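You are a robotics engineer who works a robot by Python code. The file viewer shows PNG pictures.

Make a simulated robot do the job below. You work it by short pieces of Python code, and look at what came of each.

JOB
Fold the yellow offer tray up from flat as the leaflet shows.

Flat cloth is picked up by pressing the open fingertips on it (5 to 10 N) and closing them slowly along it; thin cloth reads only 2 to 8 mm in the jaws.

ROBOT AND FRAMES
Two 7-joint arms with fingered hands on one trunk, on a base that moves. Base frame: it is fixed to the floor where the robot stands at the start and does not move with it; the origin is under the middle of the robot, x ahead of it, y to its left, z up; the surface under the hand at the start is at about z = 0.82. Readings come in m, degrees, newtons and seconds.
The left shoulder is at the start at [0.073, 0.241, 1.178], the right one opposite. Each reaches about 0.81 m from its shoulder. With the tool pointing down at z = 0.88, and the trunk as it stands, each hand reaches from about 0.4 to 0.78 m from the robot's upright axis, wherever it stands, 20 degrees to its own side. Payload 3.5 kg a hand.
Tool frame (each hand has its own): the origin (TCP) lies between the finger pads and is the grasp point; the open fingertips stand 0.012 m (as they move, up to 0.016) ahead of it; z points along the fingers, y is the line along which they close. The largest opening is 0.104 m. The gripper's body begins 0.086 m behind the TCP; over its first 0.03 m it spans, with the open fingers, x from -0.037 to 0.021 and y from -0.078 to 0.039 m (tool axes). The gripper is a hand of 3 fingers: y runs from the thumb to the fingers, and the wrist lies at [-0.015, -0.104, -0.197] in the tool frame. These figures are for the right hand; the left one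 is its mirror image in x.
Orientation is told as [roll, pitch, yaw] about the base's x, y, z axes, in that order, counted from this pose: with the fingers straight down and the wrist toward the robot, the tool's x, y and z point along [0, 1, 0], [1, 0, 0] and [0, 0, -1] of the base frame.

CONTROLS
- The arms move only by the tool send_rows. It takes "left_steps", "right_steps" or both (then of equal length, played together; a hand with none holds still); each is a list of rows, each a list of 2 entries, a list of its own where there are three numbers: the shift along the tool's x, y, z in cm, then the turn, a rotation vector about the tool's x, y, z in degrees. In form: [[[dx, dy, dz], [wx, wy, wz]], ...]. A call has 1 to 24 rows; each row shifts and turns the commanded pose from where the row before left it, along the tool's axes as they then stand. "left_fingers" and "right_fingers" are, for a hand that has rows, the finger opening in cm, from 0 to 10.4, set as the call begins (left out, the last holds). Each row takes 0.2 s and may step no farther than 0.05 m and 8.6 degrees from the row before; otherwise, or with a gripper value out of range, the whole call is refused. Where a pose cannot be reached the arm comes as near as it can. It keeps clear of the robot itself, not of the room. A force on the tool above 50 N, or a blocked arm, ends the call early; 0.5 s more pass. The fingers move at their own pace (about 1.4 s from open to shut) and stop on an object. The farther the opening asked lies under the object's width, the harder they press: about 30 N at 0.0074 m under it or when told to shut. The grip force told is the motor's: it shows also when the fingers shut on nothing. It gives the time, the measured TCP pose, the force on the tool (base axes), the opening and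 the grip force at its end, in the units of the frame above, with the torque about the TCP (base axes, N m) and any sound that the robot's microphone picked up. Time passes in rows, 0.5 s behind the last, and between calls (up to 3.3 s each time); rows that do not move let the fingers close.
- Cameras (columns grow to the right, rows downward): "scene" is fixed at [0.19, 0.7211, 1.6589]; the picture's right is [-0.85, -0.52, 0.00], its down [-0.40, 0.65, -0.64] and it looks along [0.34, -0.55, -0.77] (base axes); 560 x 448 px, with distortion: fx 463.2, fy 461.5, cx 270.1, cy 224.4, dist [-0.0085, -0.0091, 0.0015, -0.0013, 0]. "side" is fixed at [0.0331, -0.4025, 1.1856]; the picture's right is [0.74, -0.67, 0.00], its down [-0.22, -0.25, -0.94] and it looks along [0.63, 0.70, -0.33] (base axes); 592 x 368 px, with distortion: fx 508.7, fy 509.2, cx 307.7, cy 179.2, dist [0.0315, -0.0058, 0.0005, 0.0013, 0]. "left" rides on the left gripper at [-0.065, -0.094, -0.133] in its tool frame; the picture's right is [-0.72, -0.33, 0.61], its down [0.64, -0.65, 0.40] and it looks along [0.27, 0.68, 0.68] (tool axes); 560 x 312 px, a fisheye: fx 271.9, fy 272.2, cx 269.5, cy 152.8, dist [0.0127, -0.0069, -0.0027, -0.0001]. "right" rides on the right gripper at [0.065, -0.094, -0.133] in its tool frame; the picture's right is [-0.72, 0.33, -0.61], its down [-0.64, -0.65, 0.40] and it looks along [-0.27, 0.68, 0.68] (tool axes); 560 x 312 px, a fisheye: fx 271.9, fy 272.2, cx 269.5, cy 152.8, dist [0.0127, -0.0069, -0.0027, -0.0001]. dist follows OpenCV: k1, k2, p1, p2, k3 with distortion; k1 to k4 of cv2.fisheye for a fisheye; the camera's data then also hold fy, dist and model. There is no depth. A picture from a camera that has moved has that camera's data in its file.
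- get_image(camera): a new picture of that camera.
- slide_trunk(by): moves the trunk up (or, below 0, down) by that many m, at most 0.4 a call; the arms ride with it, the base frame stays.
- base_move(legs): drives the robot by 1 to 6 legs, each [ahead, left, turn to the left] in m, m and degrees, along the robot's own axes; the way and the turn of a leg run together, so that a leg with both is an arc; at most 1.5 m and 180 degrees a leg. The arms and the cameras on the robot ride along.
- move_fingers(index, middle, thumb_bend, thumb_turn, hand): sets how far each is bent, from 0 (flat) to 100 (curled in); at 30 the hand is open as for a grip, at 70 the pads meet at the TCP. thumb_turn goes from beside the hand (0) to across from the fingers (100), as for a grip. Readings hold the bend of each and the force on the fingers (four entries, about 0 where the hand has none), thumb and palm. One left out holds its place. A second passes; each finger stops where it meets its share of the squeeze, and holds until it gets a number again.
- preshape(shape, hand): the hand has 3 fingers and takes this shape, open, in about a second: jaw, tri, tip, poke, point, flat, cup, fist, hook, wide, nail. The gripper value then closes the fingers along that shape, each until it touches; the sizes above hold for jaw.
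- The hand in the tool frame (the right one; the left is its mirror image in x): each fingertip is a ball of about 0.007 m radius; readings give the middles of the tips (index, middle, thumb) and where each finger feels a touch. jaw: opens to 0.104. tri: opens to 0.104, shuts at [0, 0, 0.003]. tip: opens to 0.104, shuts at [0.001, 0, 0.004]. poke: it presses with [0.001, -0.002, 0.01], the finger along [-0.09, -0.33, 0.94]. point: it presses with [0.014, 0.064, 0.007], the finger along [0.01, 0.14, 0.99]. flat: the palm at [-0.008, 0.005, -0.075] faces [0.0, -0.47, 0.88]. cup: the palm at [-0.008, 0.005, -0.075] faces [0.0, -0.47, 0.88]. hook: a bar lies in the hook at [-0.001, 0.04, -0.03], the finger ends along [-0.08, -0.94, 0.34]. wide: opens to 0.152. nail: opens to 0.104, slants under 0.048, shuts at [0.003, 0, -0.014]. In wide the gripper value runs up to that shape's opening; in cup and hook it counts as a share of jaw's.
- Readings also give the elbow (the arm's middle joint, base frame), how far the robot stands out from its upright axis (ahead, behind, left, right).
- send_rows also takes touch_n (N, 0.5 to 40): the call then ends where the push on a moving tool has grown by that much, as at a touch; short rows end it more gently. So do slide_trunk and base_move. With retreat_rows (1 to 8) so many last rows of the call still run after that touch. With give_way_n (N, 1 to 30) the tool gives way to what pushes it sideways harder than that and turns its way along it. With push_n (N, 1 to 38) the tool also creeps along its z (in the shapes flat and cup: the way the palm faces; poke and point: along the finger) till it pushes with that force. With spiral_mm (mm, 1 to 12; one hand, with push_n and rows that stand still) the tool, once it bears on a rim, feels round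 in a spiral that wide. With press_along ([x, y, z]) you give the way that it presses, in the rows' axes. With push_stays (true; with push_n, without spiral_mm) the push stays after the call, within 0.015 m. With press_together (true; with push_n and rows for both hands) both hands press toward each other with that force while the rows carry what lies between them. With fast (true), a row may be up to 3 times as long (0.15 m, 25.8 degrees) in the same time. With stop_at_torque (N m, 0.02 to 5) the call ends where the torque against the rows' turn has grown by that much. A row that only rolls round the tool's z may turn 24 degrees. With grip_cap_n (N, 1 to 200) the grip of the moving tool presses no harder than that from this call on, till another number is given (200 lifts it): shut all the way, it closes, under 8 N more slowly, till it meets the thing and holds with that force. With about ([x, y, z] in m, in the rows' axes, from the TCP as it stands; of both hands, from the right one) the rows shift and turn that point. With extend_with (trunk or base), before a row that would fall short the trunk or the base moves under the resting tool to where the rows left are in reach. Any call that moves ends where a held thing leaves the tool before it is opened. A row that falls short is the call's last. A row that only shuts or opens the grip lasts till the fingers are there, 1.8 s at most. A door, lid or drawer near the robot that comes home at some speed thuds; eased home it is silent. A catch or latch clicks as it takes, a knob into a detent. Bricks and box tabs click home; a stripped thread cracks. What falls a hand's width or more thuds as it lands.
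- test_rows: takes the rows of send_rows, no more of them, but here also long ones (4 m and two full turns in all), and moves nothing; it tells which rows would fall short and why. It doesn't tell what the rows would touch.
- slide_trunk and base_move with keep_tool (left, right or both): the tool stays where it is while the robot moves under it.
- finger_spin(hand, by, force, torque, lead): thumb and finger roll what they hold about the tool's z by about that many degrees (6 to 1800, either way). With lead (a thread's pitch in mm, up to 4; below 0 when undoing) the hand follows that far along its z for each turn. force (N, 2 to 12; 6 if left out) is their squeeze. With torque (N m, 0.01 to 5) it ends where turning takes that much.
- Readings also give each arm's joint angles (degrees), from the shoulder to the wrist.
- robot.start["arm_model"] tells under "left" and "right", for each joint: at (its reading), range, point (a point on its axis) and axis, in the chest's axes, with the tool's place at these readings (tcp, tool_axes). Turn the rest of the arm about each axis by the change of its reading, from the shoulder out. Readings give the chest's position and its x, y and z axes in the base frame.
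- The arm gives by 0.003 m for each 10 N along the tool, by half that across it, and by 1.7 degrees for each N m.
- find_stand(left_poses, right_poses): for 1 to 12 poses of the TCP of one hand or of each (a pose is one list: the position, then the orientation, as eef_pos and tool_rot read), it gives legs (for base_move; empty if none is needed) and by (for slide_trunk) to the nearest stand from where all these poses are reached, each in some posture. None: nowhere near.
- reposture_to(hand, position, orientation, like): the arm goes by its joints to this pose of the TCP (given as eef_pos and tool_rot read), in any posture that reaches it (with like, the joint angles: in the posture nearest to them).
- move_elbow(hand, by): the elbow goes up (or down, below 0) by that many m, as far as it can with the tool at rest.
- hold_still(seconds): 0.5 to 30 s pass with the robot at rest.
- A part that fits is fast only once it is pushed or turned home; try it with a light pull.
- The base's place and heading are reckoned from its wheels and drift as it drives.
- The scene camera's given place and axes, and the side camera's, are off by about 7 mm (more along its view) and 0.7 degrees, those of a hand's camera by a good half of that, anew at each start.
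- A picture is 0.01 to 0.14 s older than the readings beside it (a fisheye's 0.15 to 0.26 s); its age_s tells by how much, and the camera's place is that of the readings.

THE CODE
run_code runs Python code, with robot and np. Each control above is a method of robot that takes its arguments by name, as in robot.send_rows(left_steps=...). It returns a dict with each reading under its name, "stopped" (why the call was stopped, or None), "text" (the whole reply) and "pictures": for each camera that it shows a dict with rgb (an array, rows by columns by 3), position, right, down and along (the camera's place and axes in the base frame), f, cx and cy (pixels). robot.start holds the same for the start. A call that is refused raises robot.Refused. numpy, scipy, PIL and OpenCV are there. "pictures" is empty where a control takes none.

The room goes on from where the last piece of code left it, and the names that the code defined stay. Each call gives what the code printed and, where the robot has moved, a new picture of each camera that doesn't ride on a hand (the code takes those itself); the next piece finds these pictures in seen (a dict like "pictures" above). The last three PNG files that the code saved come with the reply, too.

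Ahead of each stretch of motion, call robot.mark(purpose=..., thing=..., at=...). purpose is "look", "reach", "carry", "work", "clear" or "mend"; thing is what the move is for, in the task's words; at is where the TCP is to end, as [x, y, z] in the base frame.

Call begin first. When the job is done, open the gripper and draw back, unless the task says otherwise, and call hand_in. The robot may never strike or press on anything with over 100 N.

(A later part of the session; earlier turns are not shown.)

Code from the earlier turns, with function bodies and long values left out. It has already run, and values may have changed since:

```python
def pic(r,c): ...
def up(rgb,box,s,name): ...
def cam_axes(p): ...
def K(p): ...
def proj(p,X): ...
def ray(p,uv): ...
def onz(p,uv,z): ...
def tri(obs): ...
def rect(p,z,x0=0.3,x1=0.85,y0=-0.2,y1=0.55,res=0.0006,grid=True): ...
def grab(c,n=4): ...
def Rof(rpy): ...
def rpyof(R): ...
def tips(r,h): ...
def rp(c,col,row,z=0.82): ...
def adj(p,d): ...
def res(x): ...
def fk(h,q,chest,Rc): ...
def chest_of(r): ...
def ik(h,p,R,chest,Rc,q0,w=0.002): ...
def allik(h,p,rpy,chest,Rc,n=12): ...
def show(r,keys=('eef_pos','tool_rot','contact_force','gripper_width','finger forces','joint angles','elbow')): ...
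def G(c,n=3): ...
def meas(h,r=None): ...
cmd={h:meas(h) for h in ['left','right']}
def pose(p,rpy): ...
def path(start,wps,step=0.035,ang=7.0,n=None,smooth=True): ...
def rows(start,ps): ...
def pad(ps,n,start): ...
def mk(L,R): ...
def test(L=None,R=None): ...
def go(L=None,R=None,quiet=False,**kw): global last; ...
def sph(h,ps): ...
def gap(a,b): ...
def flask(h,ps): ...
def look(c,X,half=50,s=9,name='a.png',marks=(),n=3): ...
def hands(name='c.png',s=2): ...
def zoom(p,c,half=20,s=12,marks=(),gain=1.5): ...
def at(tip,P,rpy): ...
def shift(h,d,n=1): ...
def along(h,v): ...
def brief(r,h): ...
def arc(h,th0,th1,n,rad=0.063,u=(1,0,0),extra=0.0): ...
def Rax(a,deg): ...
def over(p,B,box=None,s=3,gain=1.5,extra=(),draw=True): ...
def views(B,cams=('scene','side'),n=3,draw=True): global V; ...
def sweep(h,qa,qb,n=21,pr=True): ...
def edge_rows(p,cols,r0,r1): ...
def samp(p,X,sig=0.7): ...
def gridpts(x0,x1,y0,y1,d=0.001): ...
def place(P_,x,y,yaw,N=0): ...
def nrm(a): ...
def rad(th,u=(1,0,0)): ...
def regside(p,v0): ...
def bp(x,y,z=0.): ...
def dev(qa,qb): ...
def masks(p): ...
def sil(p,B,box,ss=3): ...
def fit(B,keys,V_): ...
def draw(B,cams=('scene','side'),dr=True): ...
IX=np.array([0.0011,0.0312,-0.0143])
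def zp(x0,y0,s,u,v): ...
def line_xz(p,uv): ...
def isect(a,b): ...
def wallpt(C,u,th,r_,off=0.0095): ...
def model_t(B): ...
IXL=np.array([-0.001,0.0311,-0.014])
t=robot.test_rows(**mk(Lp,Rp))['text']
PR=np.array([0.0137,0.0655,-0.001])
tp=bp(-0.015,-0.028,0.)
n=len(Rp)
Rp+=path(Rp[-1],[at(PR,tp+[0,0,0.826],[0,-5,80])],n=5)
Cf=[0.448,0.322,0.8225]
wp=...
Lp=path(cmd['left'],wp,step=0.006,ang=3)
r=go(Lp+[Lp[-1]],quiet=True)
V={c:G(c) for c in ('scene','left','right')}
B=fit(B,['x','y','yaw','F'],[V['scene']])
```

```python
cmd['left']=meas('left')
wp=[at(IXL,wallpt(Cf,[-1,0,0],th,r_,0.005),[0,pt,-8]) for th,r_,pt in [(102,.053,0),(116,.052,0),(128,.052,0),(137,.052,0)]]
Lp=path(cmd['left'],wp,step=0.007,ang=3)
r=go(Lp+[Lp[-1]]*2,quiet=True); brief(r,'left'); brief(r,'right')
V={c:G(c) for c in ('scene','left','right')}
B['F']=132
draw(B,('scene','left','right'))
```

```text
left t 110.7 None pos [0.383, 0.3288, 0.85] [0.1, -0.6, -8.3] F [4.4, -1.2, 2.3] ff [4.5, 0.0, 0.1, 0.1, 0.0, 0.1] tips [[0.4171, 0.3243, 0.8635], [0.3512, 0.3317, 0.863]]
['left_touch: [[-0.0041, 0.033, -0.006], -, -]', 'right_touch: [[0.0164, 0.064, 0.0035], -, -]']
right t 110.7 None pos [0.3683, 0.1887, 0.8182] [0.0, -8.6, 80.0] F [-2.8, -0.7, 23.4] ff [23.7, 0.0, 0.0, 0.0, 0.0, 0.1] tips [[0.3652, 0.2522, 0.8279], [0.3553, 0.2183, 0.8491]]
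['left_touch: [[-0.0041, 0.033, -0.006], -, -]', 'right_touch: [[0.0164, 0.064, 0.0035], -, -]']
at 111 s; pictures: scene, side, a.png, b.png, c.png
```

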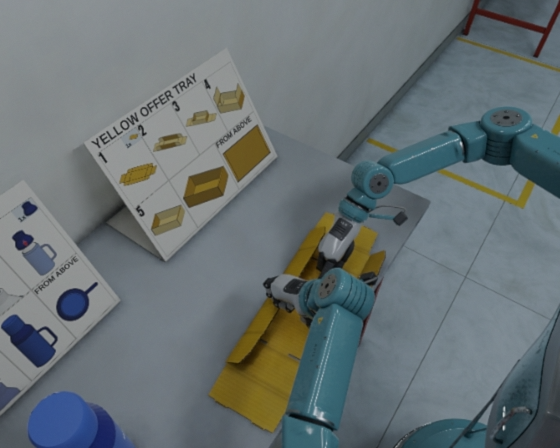

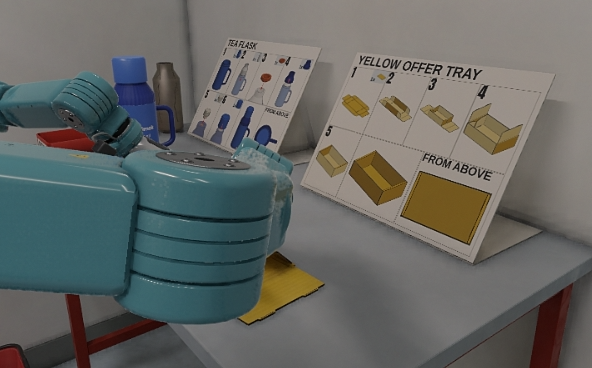

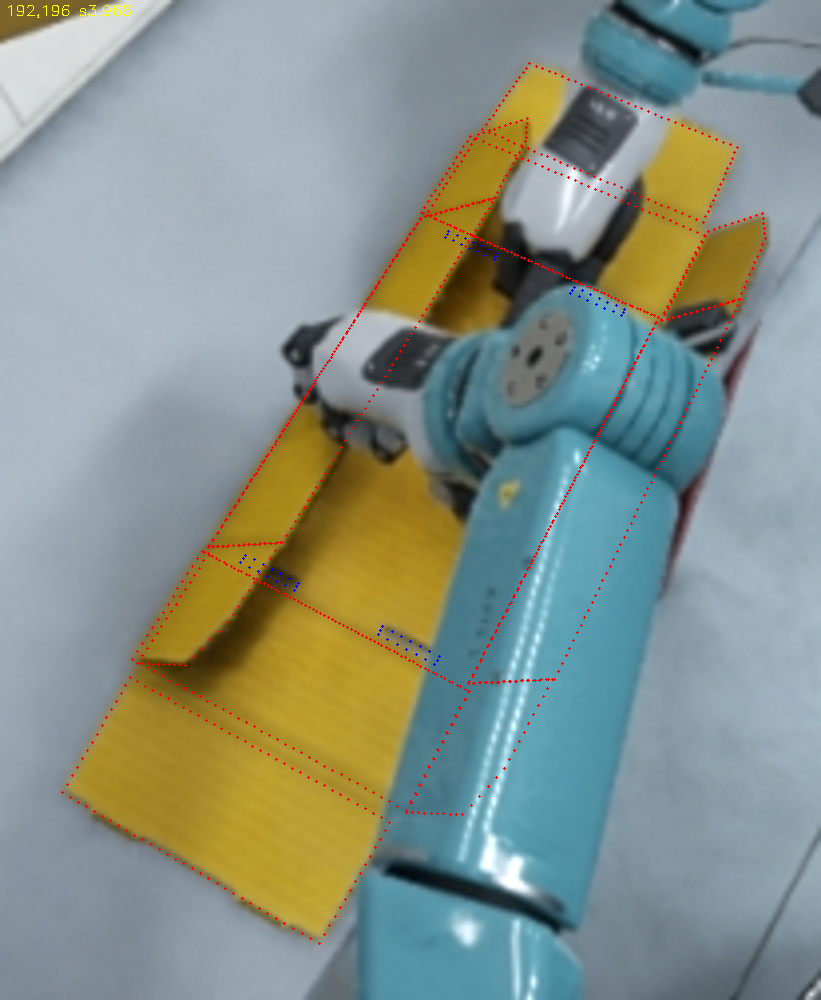

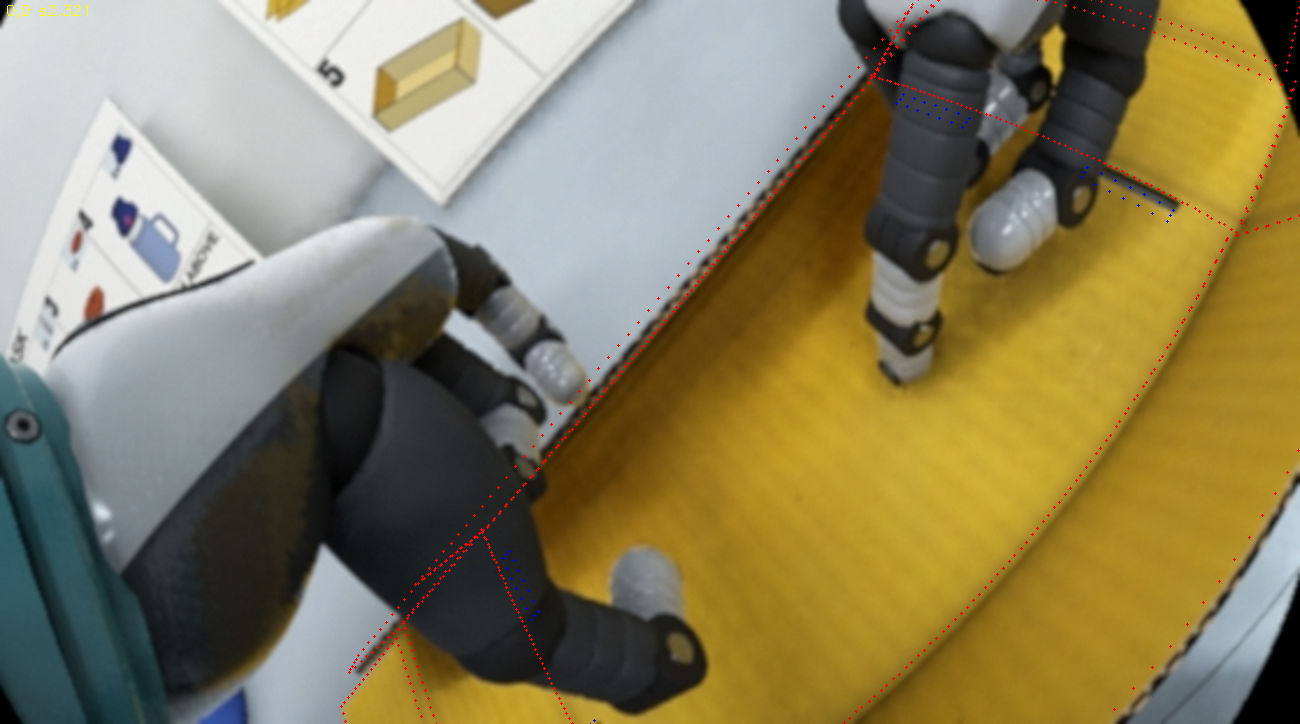

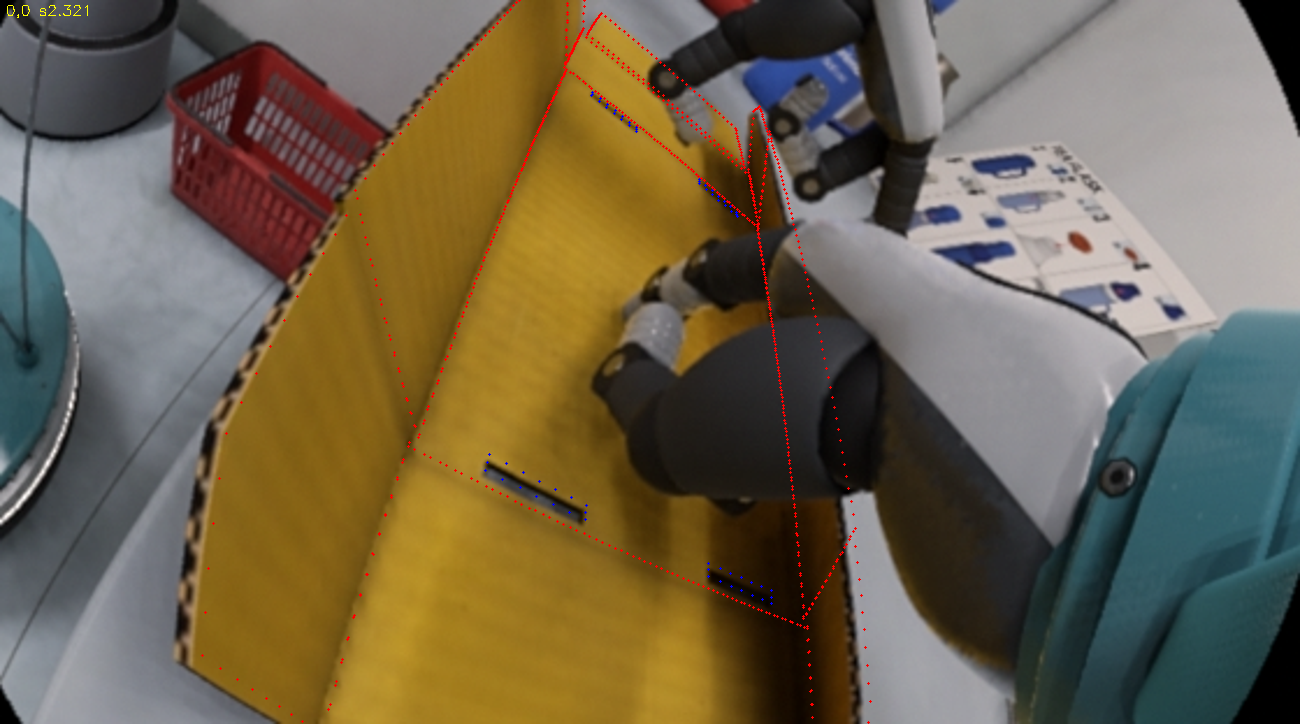

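```python
wp=[at(IXL,wallpt(Cf,[-1,0,0],th,r_,0.005),[0,pt,-8]) for th,r_,pt in [(144,.052,0),(151,.052,0)]]
Lp=path(cmd['left'],wp,step=0.003,ang=3)
r=go(Lp,touch_n=4,quiet=True); brief(r,'left'); brief(r,'right')
V={c:G(c) for c in ('scene','left','right')}
B['F']=146
draw(B,('scene','right'))
```

```text
left t 112.1 stopped in row 4 (left hand): the force on the tool changed by as much as was asked; the commanded pose now lies on the row's line, as far along as the tool got pos [0.3827, 0.3277, 0.8512] [0.0, -0.9, -8.2] F [3.4, 0.1, 2.4] ff [3.9, 0.0, 0.0, 0.0, 0.1, 0.0] tips [[0.4162, 0.3234, 0.8658], [0.3509, 0.3306, 0.864]]
   > stopped in row 4 (left hand): the force on the tool changed by as much as was asked; the commanded pose now lies on the row's line, as far along as the tool got
['left_touch: [[-0.0031, 0.0318, -0.0051], -, -]', 'right_touch: [[0.016, 0.065, 0.0049], -, -]']
right t 112.1 stopped in row 4 (left hand): the force on the tool changed by as much as was asked; the commanded pose now lies on the row's line, as far along as the tool got pos [0.3683, 0.1889, 0.8183] [0.0, -8.6, 80.0] F [-2.1, -0.7, 23.8] ff [23.7, 0.0, 0.0, 0.1, 0.0, 0.0] tips [[0.3652, 0.2524, 0.828], [0.3553, 0.2185, 0.8492]]
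   > stopped in row 4 (left hand): the force on the tool changed by as much as was asked; the commanded pose now lies on the row's line, as far along as the tool got
['left_touch: [[-0.0031, 0.0318, -0.0051], -, -]', 'right_touch: [[0.016, 0.065, 0.0049], -, -]']
at 112 s; pictures: scene, side, a.png, b.png
```

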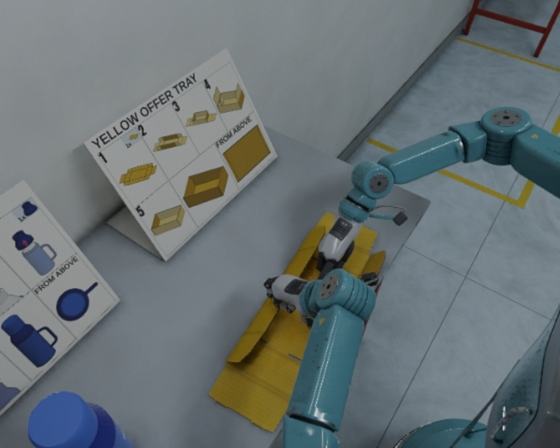

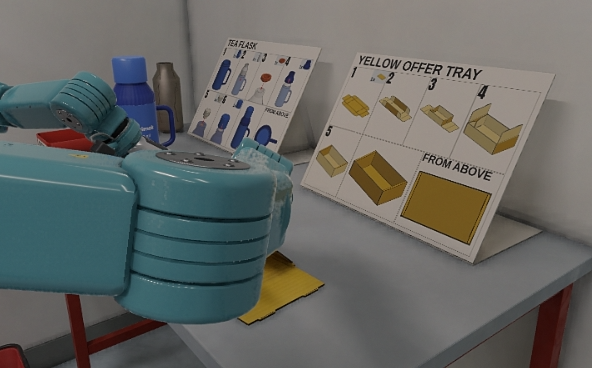

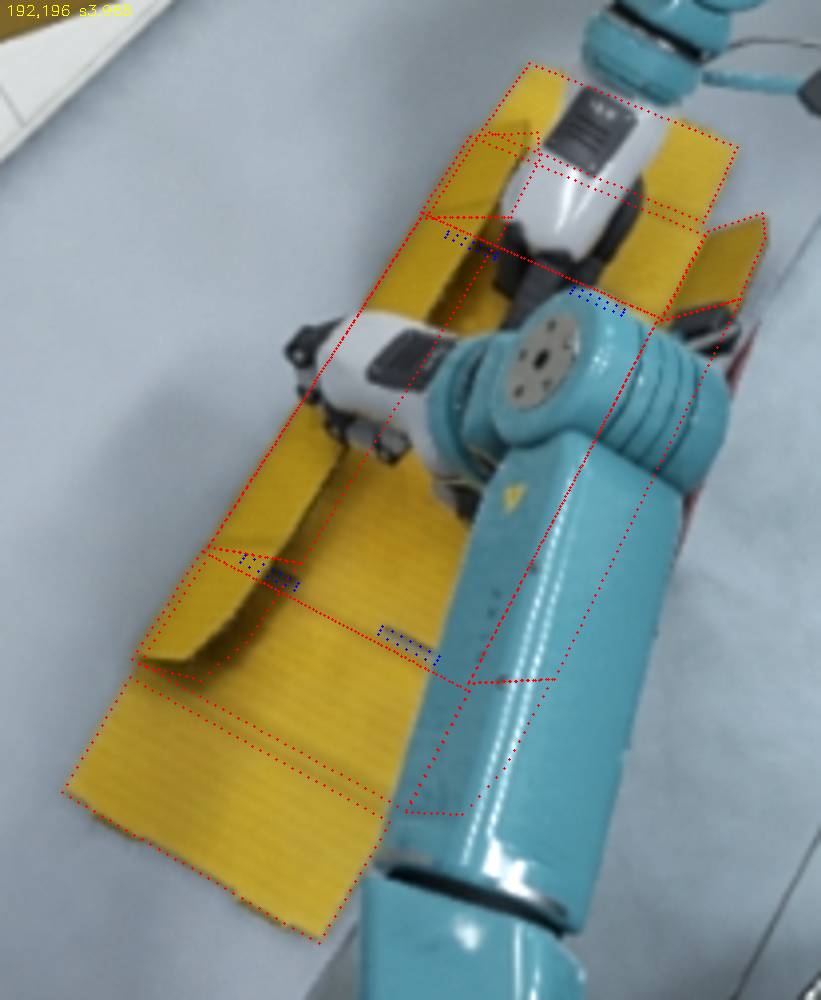

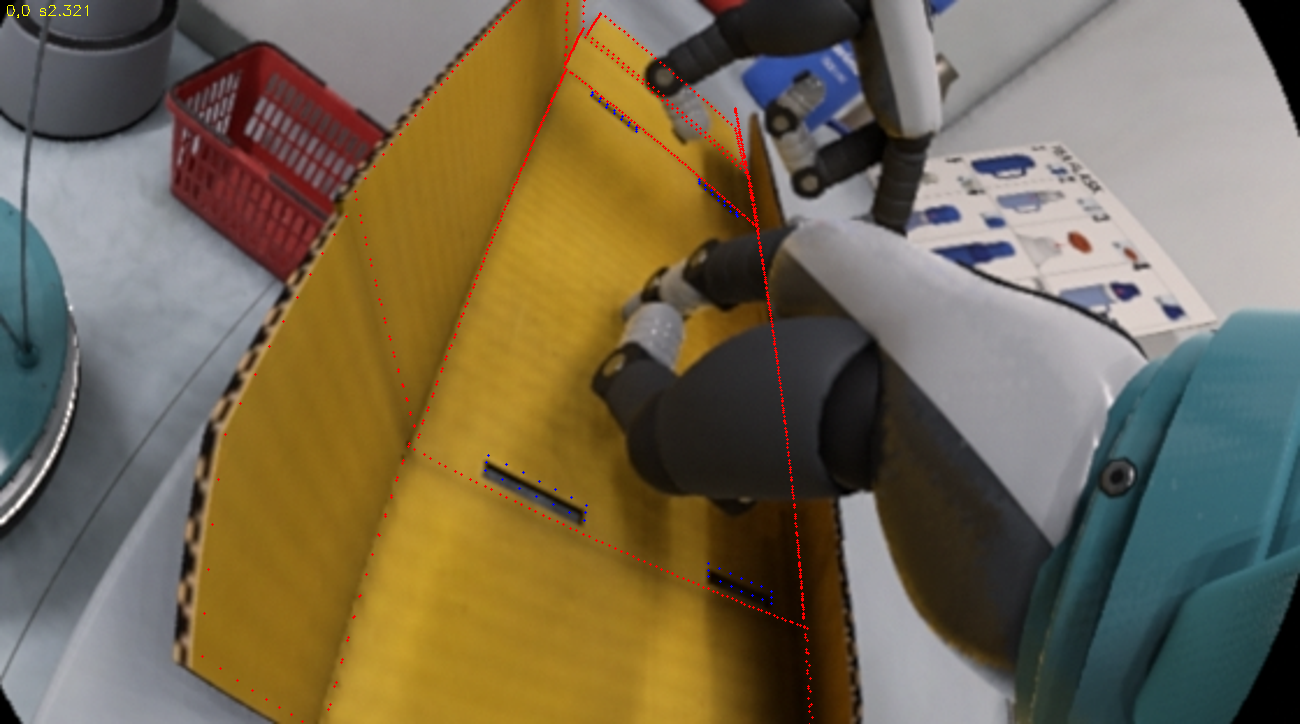

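```python
cmd['left']=meas('left')
robot.mark(purpose='reach',thing='yellow offer tray: near left ear',at=[0.285,0.43,0.905])
JT=np.array([-0.0004,-0.036,0.0025]); JF=np.array([0.003,0.036,0.004])
a=path(cmd['left'],[at(IXL,wallpt(Cf,[-1,0,0],th,r_,0.008),[0,0,-8]) for th,r_ in [(120,.052),(100,.053),(80,.054)]]+[at(IXL,[0.478,0.326,0.885],[0,0,-8]),at(IXL,[0.47,0.34,0.915],[0,0,-9])],step=0.016)
b=path(a[-1],[pose([0.37,0.40,0.91],[0,0,-12]),at(JT,bp(-0.126,0.16,0.90),[0,0,-15])],step=0.03)
t=robot.test_rows(**mk(a+b,None))['text']; print(len(a+b),t)
if t.startswith('every'):
    r=go(a+b)
    r=robot.preshape(shape='jaw',hand='left'); last=r
    V={c:G(c) for c in ('scene','left','right')}
    B['F']=71; B=fit(B,['x','y','yaw','F','N'],[V['scene']])
    draw(B,('scene','left','right'))
```

```text
15 every row is in reach
left fingertips at the last pose, as now bent (base frame): [[0.314, 0.419, 0.914], [0.276, 0.439, 0.958], [0.249, 0.435, 0.915]]
left err mm [-2.1  1.8 -3.1] deg [0.5 0.8 0.1]
t 116.2 stopped None
  left {'eef_pos': [0.2775, 0.4292, 0.8994], 'tool_rot': [0.3, 0.9, -14.9], 'contact_force': [0.2, 0.4, -0.6], 'gripper_width': 0.048, 'finger forces': [0.0, 0.1, 0.1, 0.1, 0.0, 0.1], 'joint angles': [80.8, 52.4, -68.7, 137.8, 51.1, -87.0, 64.0], 'elbow': [0.1194, 0.7314, 1.0407]}
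  right {'eef_pos': [0.3686, 0.1889, 0.8184], 'tool_rot': [0.0, -8.6, 79.9], 'contact_force': [-1.7, -2.0, 24.2], 'gripper_width': 0.0, 'finger forces': [23.5, 0.0, 0.0, 0.0, 0.0, 0.0], 'joint angles': [90.2, 40.7, -93.2, 91.1, 110.9, -41.2, -44.1], 'elbow': [0.1711, -0.1427, 1.0526]}
   > left joints allow a turn about the tool's z of: [230.0, -100.0]
{'x': 0.3775, 'y': 0.2822, 'yaw': 2.4475, 'N': 52.6498, 'NR': 0, 'NL': 0, 'tip': 0, 'F': 72.066} 2964
at 118 s; pictures: scene, side, a.png, b.png, c.png
```

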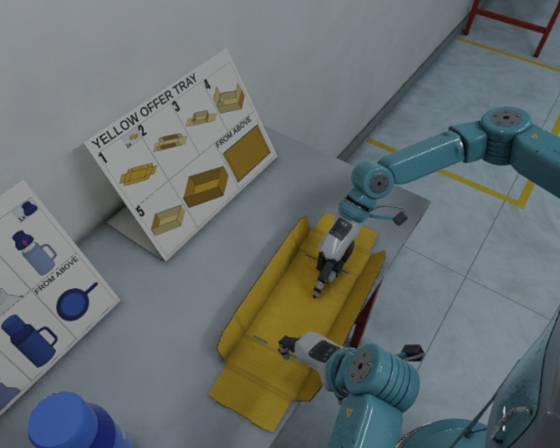

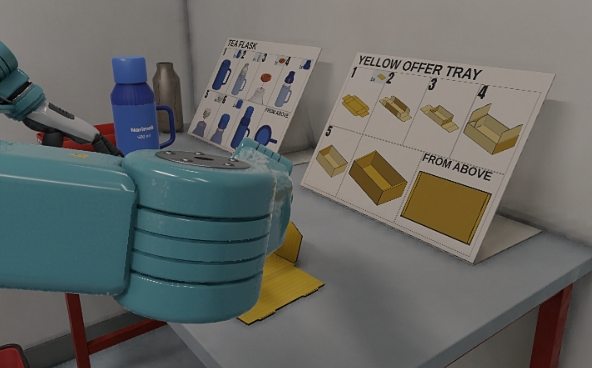

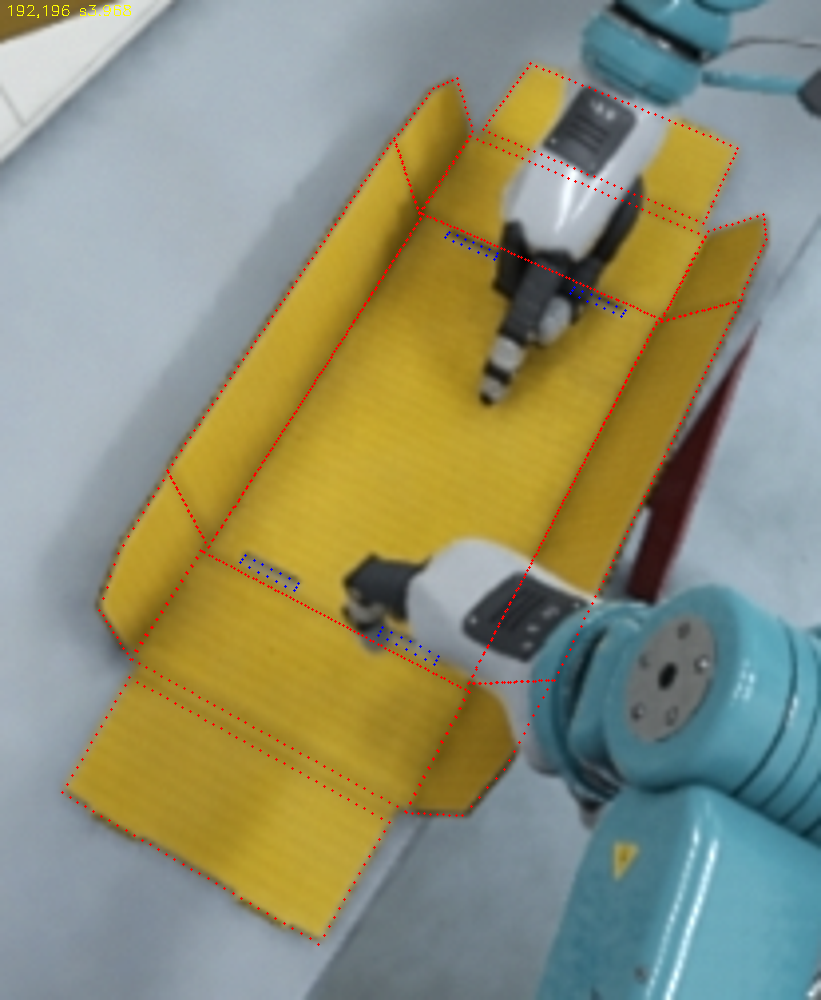

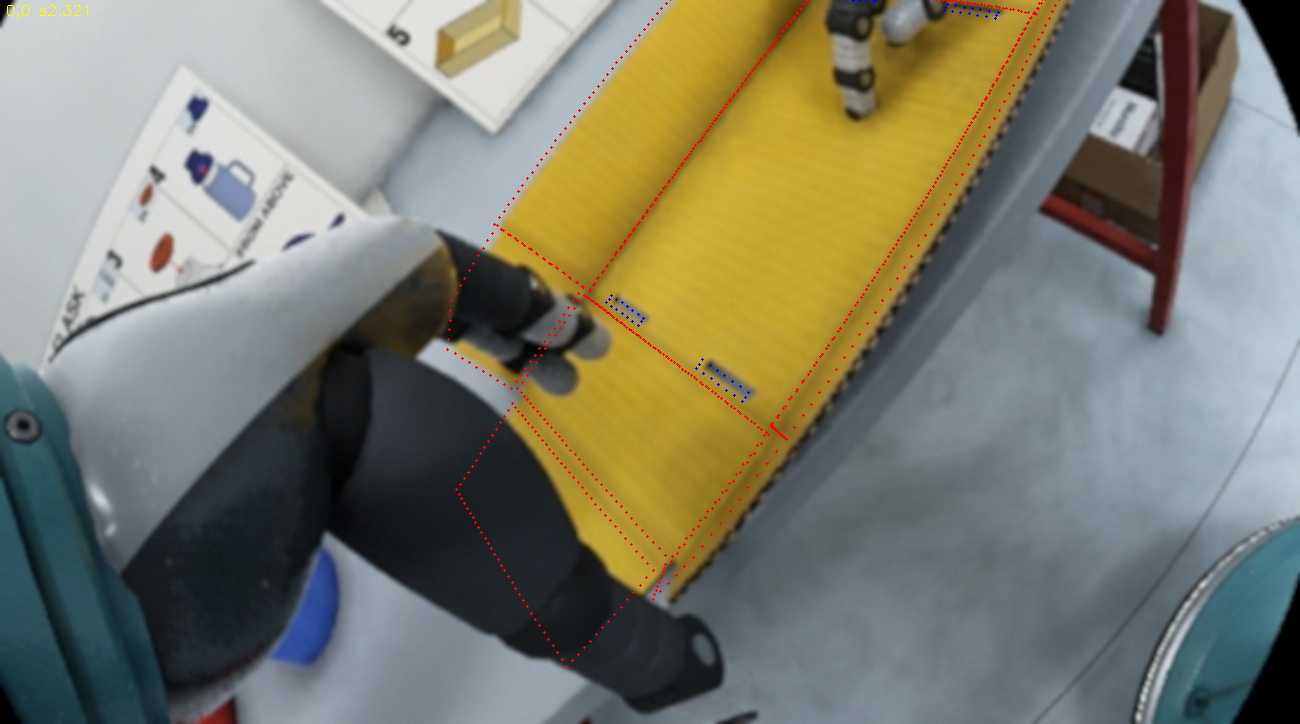

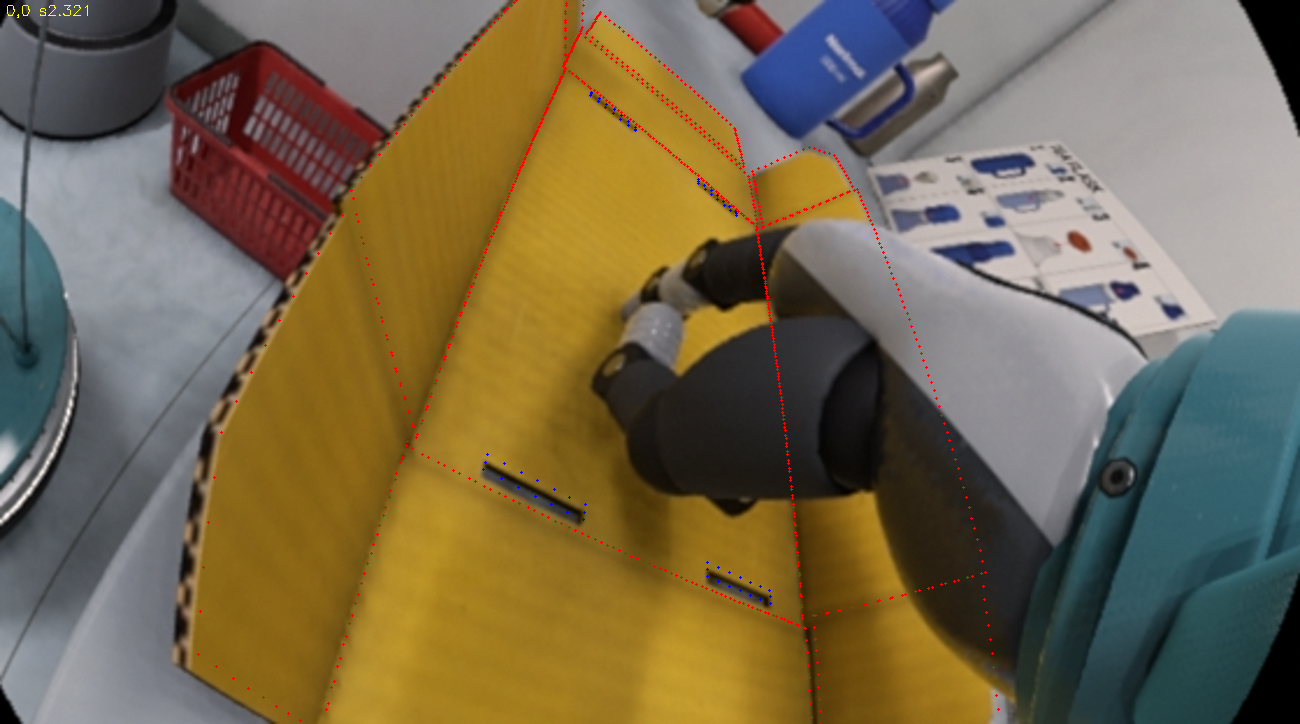

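```python
cmd['left']=meas('left')
views(B,('scene','left','right'))
```

```text
at 118 s; pictures: a.png, b.png, c.png
```

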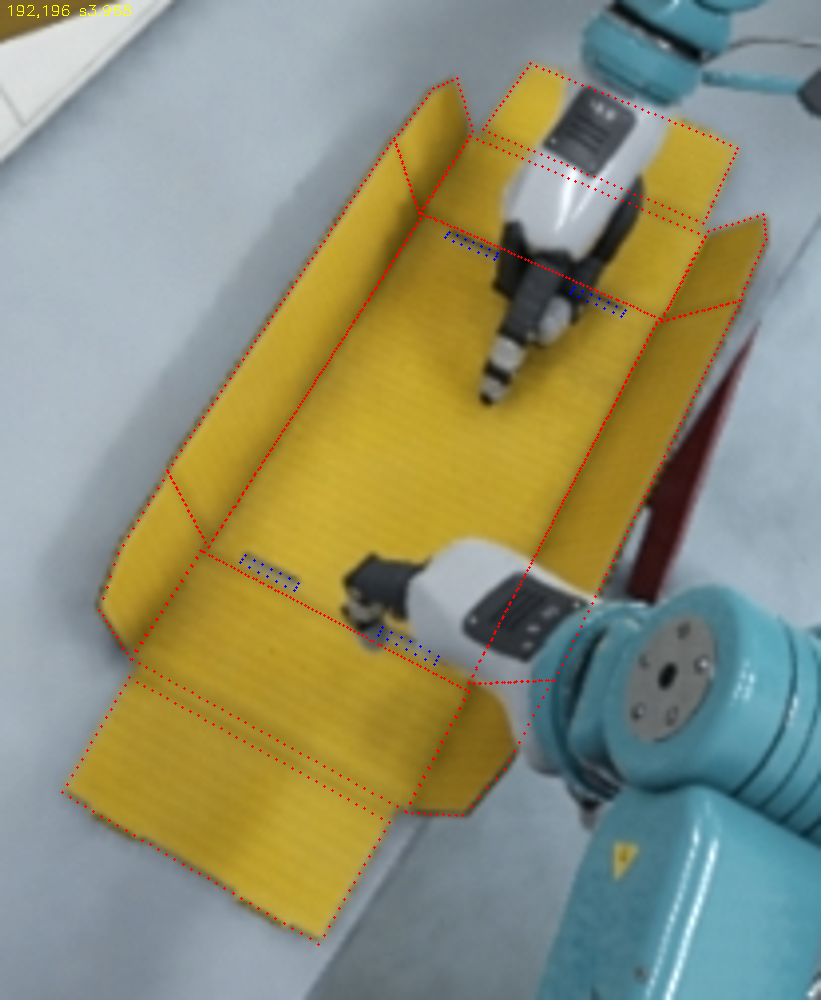

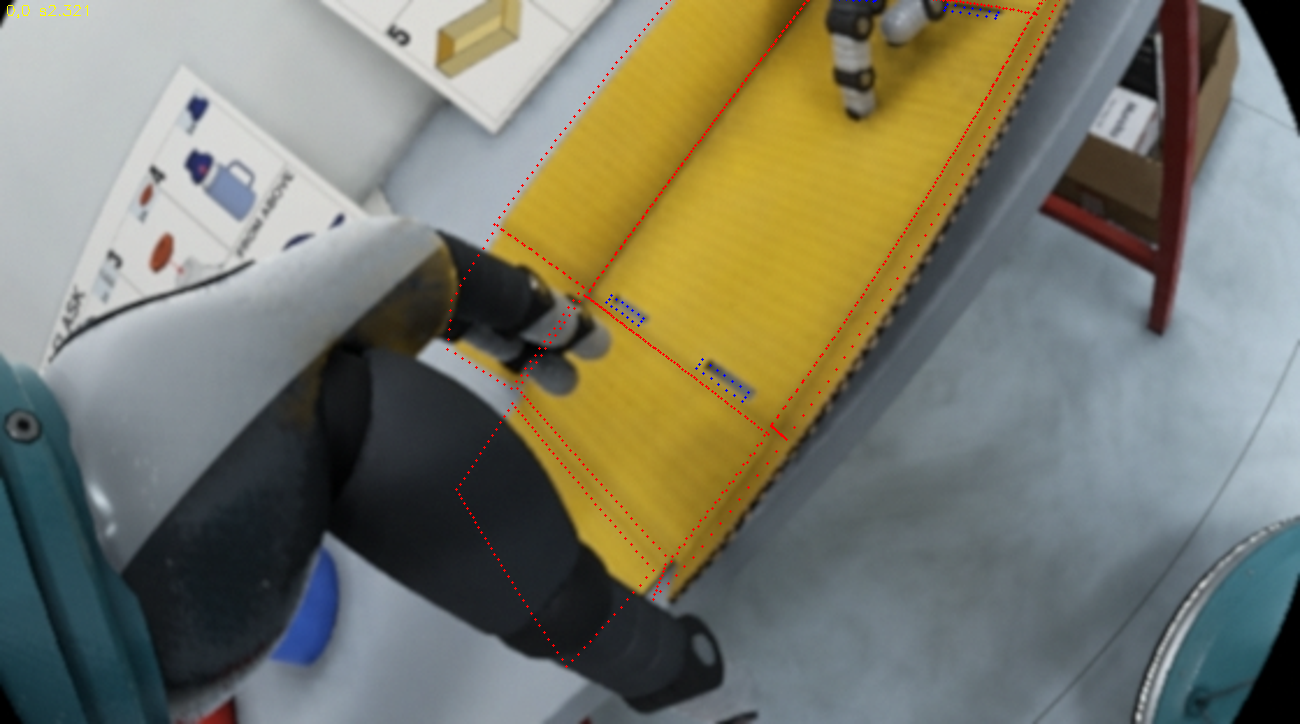

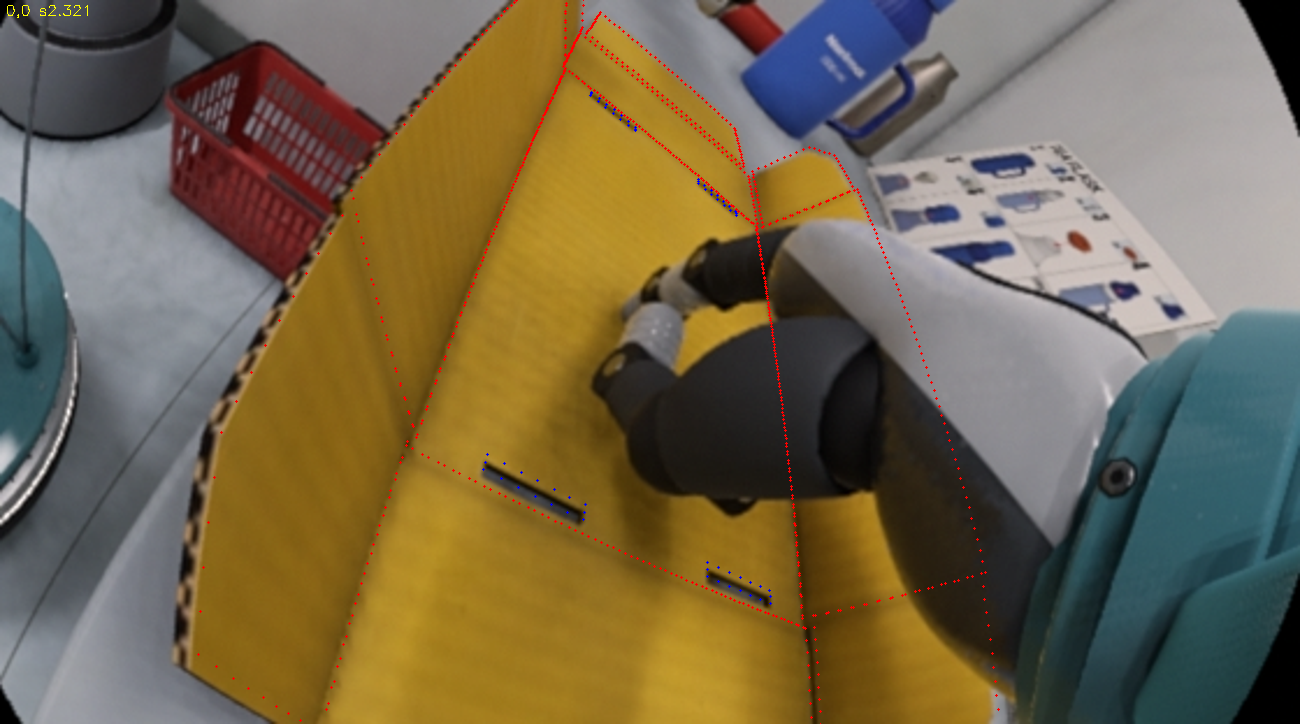

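```python
def tobox(P): 
    P=np.array(P,float); return (P-[B['x'],B['y'],0])@Rax([0,0,1],B['yaw'])
rp=(0,0,-15)
wp=[(-0.124,0.160,0.875),(-0.118,0.160,0.855),(-0.085,0.160,0.853),(-0.056,0.158,0.853),(-0.0365,0.145,0.854),(-0.026,0.124,0.856)]
W=[at(JT,bp(*w),rp) for w in wp]
Lp=path(cmd['left'],W,step=0.012)
print(len(Lp),[gap(p,meas('right'))[0] for p in Lp[::3]],gap(at(JT,bp(-0.044,0.083,0.86),rp),meas('right')))
test(L=Lp)
robot.mark(purpose='work',thing='near left ear of the tray',at=[float(v) for v in Lp[-1][0]])
r=go(L=Lp,left_fingers=6.0)
print(np.round(tobox(tips(r,'left')),4))
views(B,('scene','left','right'),draw=False)
```

```text
15 [np.float64(0.188), np.float64(0.179), np.float64(0.175), np.float64(0.174), np.float64(0.163)] (np.float64(0.106), (8, 8))
every row is in reach
left fingertips at the last pose, as now bent (base frame): [[0.439, 0.374, 0.857], [0.443, 0.39, 0.855], [0.326, 0.41, 0.857]]
left err mm [ 1.8 -1.5  0.9] deg [-0.  -0.1  0. ]
t 121.1 stopped None
  left {'eef_pos': [0.3829, 0.3945, 0.8594], 'tool_rot': [0.0, -0.1, -15.0], 'contact_force': [-0.3, 0.9, -0.2], 'gripper_width': 0.0584, 'finger forces': [0.0, 0.0, 0.0, 0.0, 0.6, 0.0], 'joint angles': [80.1, 39.1, -72.4, 111.6, 45.3, -76.6, 54.4], 'elbow': [0.1603, 0.6783, 1.0211]}
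  right {'eef_pos': [0.3683, 0.1888, 0.8184], 'tool_rot': [0.0, -8.6, 80.0], 'contact_force': [-1.9, -1.3, 23.9], 'gripper_width': 0.0, 'finger forces': [23.4, 0.1, 0.1, 0.0, 0.1, 0.0], 'joint angles': [90.2, 40.7, -93.2, 91.1, 110.9, -41.3, -44.2], 'elbow': [0.1711, -0.1427, 1.0526]}
   > left joints allow a turn about the tool's z of: [160.0, -140.0]
[[ 0.0436  0.0952  0.8553]
 [ 0.0488  0.1118  0.8552]
 [-0.0236  0.1228  0.8566]]
at 122 s; pictures: scene, side, a.png, b.png, c.png
```

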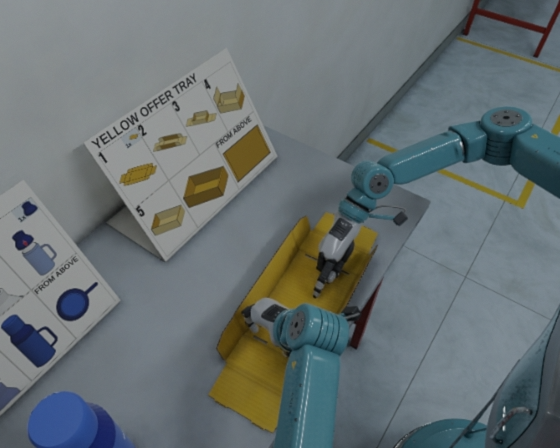

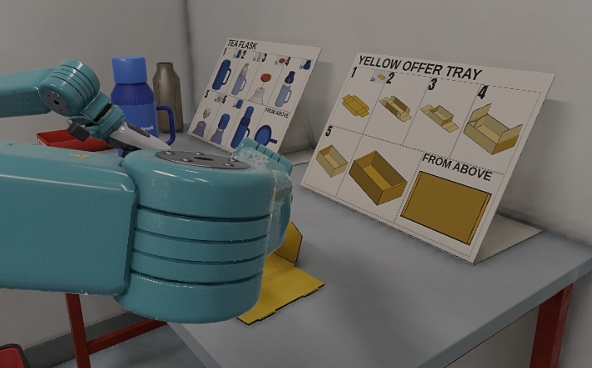

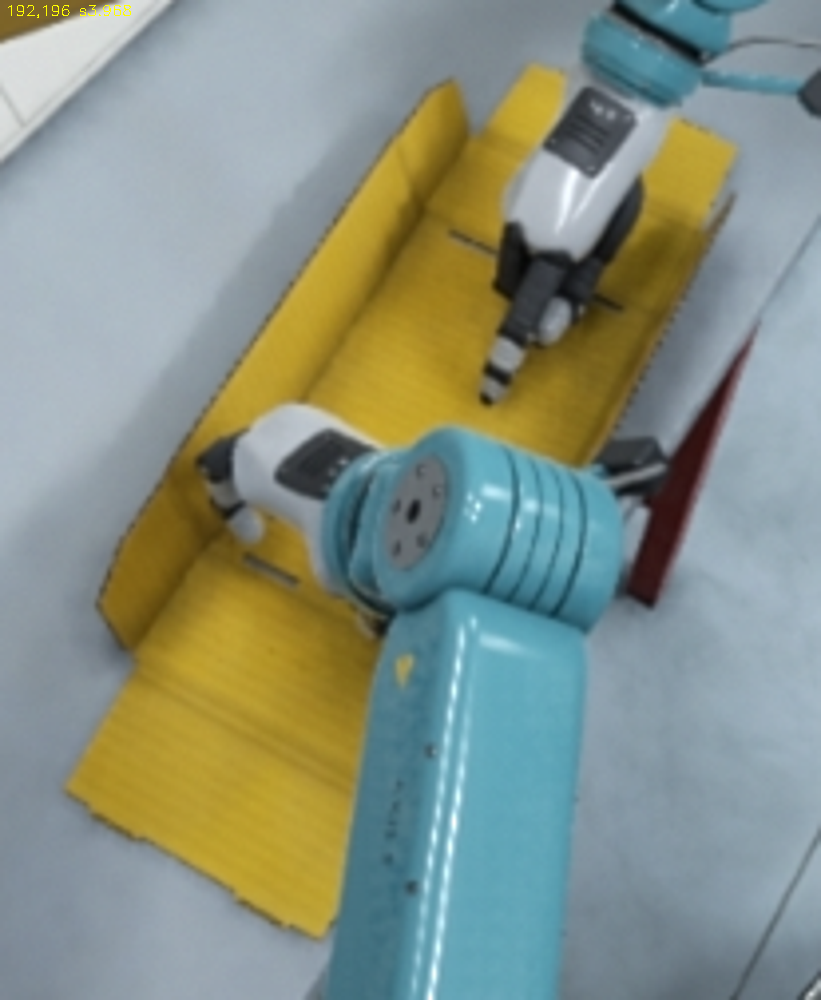

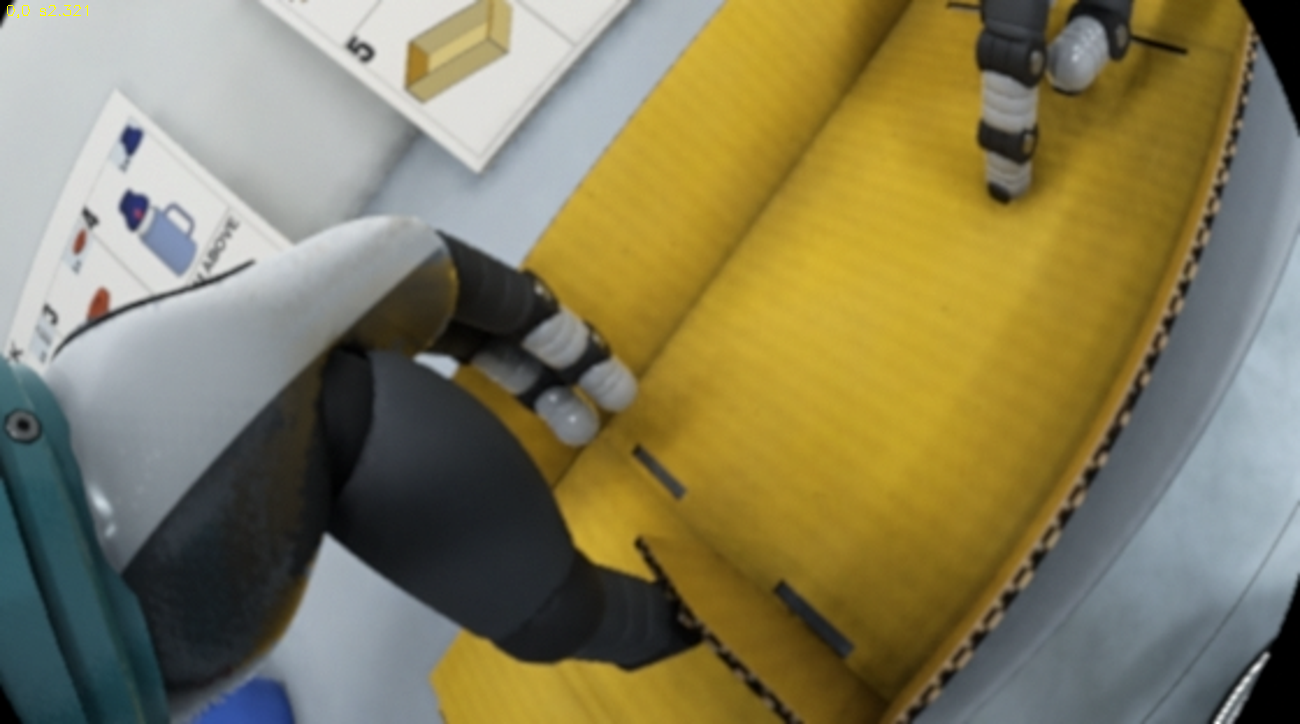

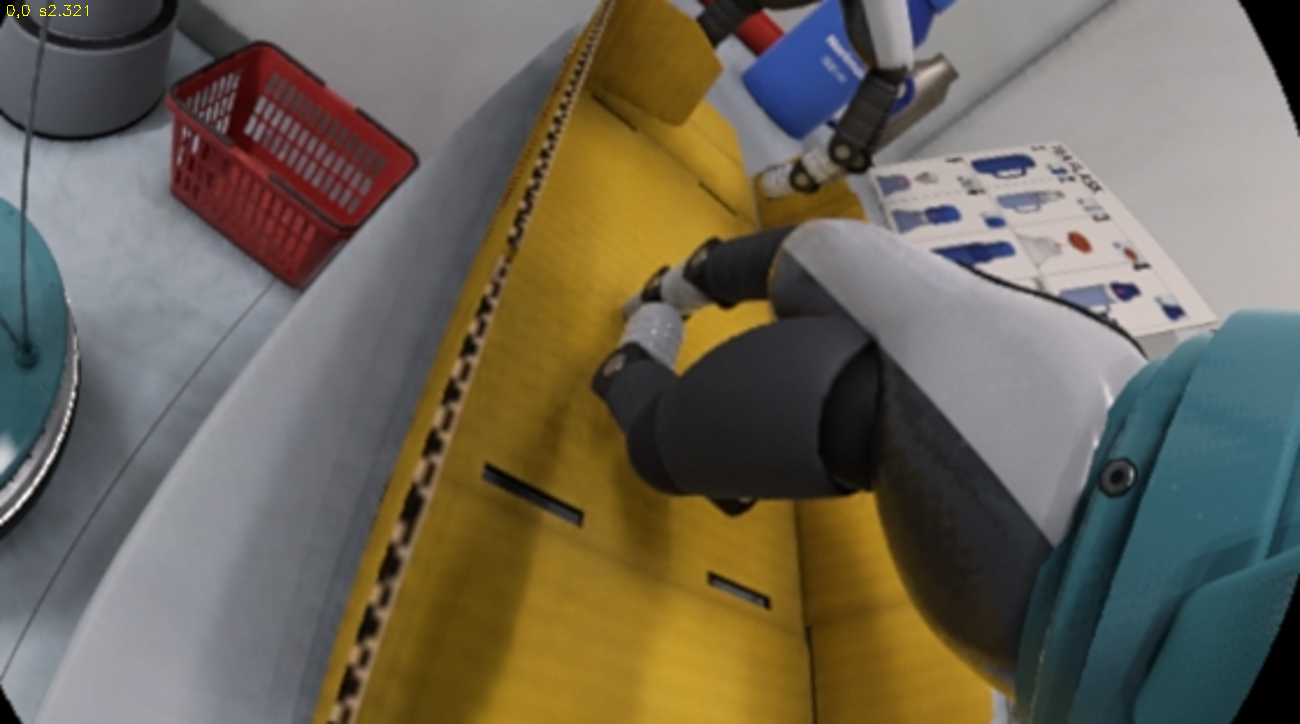

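```python
B.update(N=78,NL=100)
B=fit(B,['N'],[V['scene']])
for nl in [100]:
    B['NL']=nl
draw(B,('scene','left','right'))
```

```text
{'x': 0.3775, 'y': 0.2822, 'yaw': 2.4475, 'N': 79.6406, 'NR': 0, 'NL': 100, 'tip': 0, 'F': 72.066} 3013
at 122 s; pictures: a.png, b.png, c.png
```

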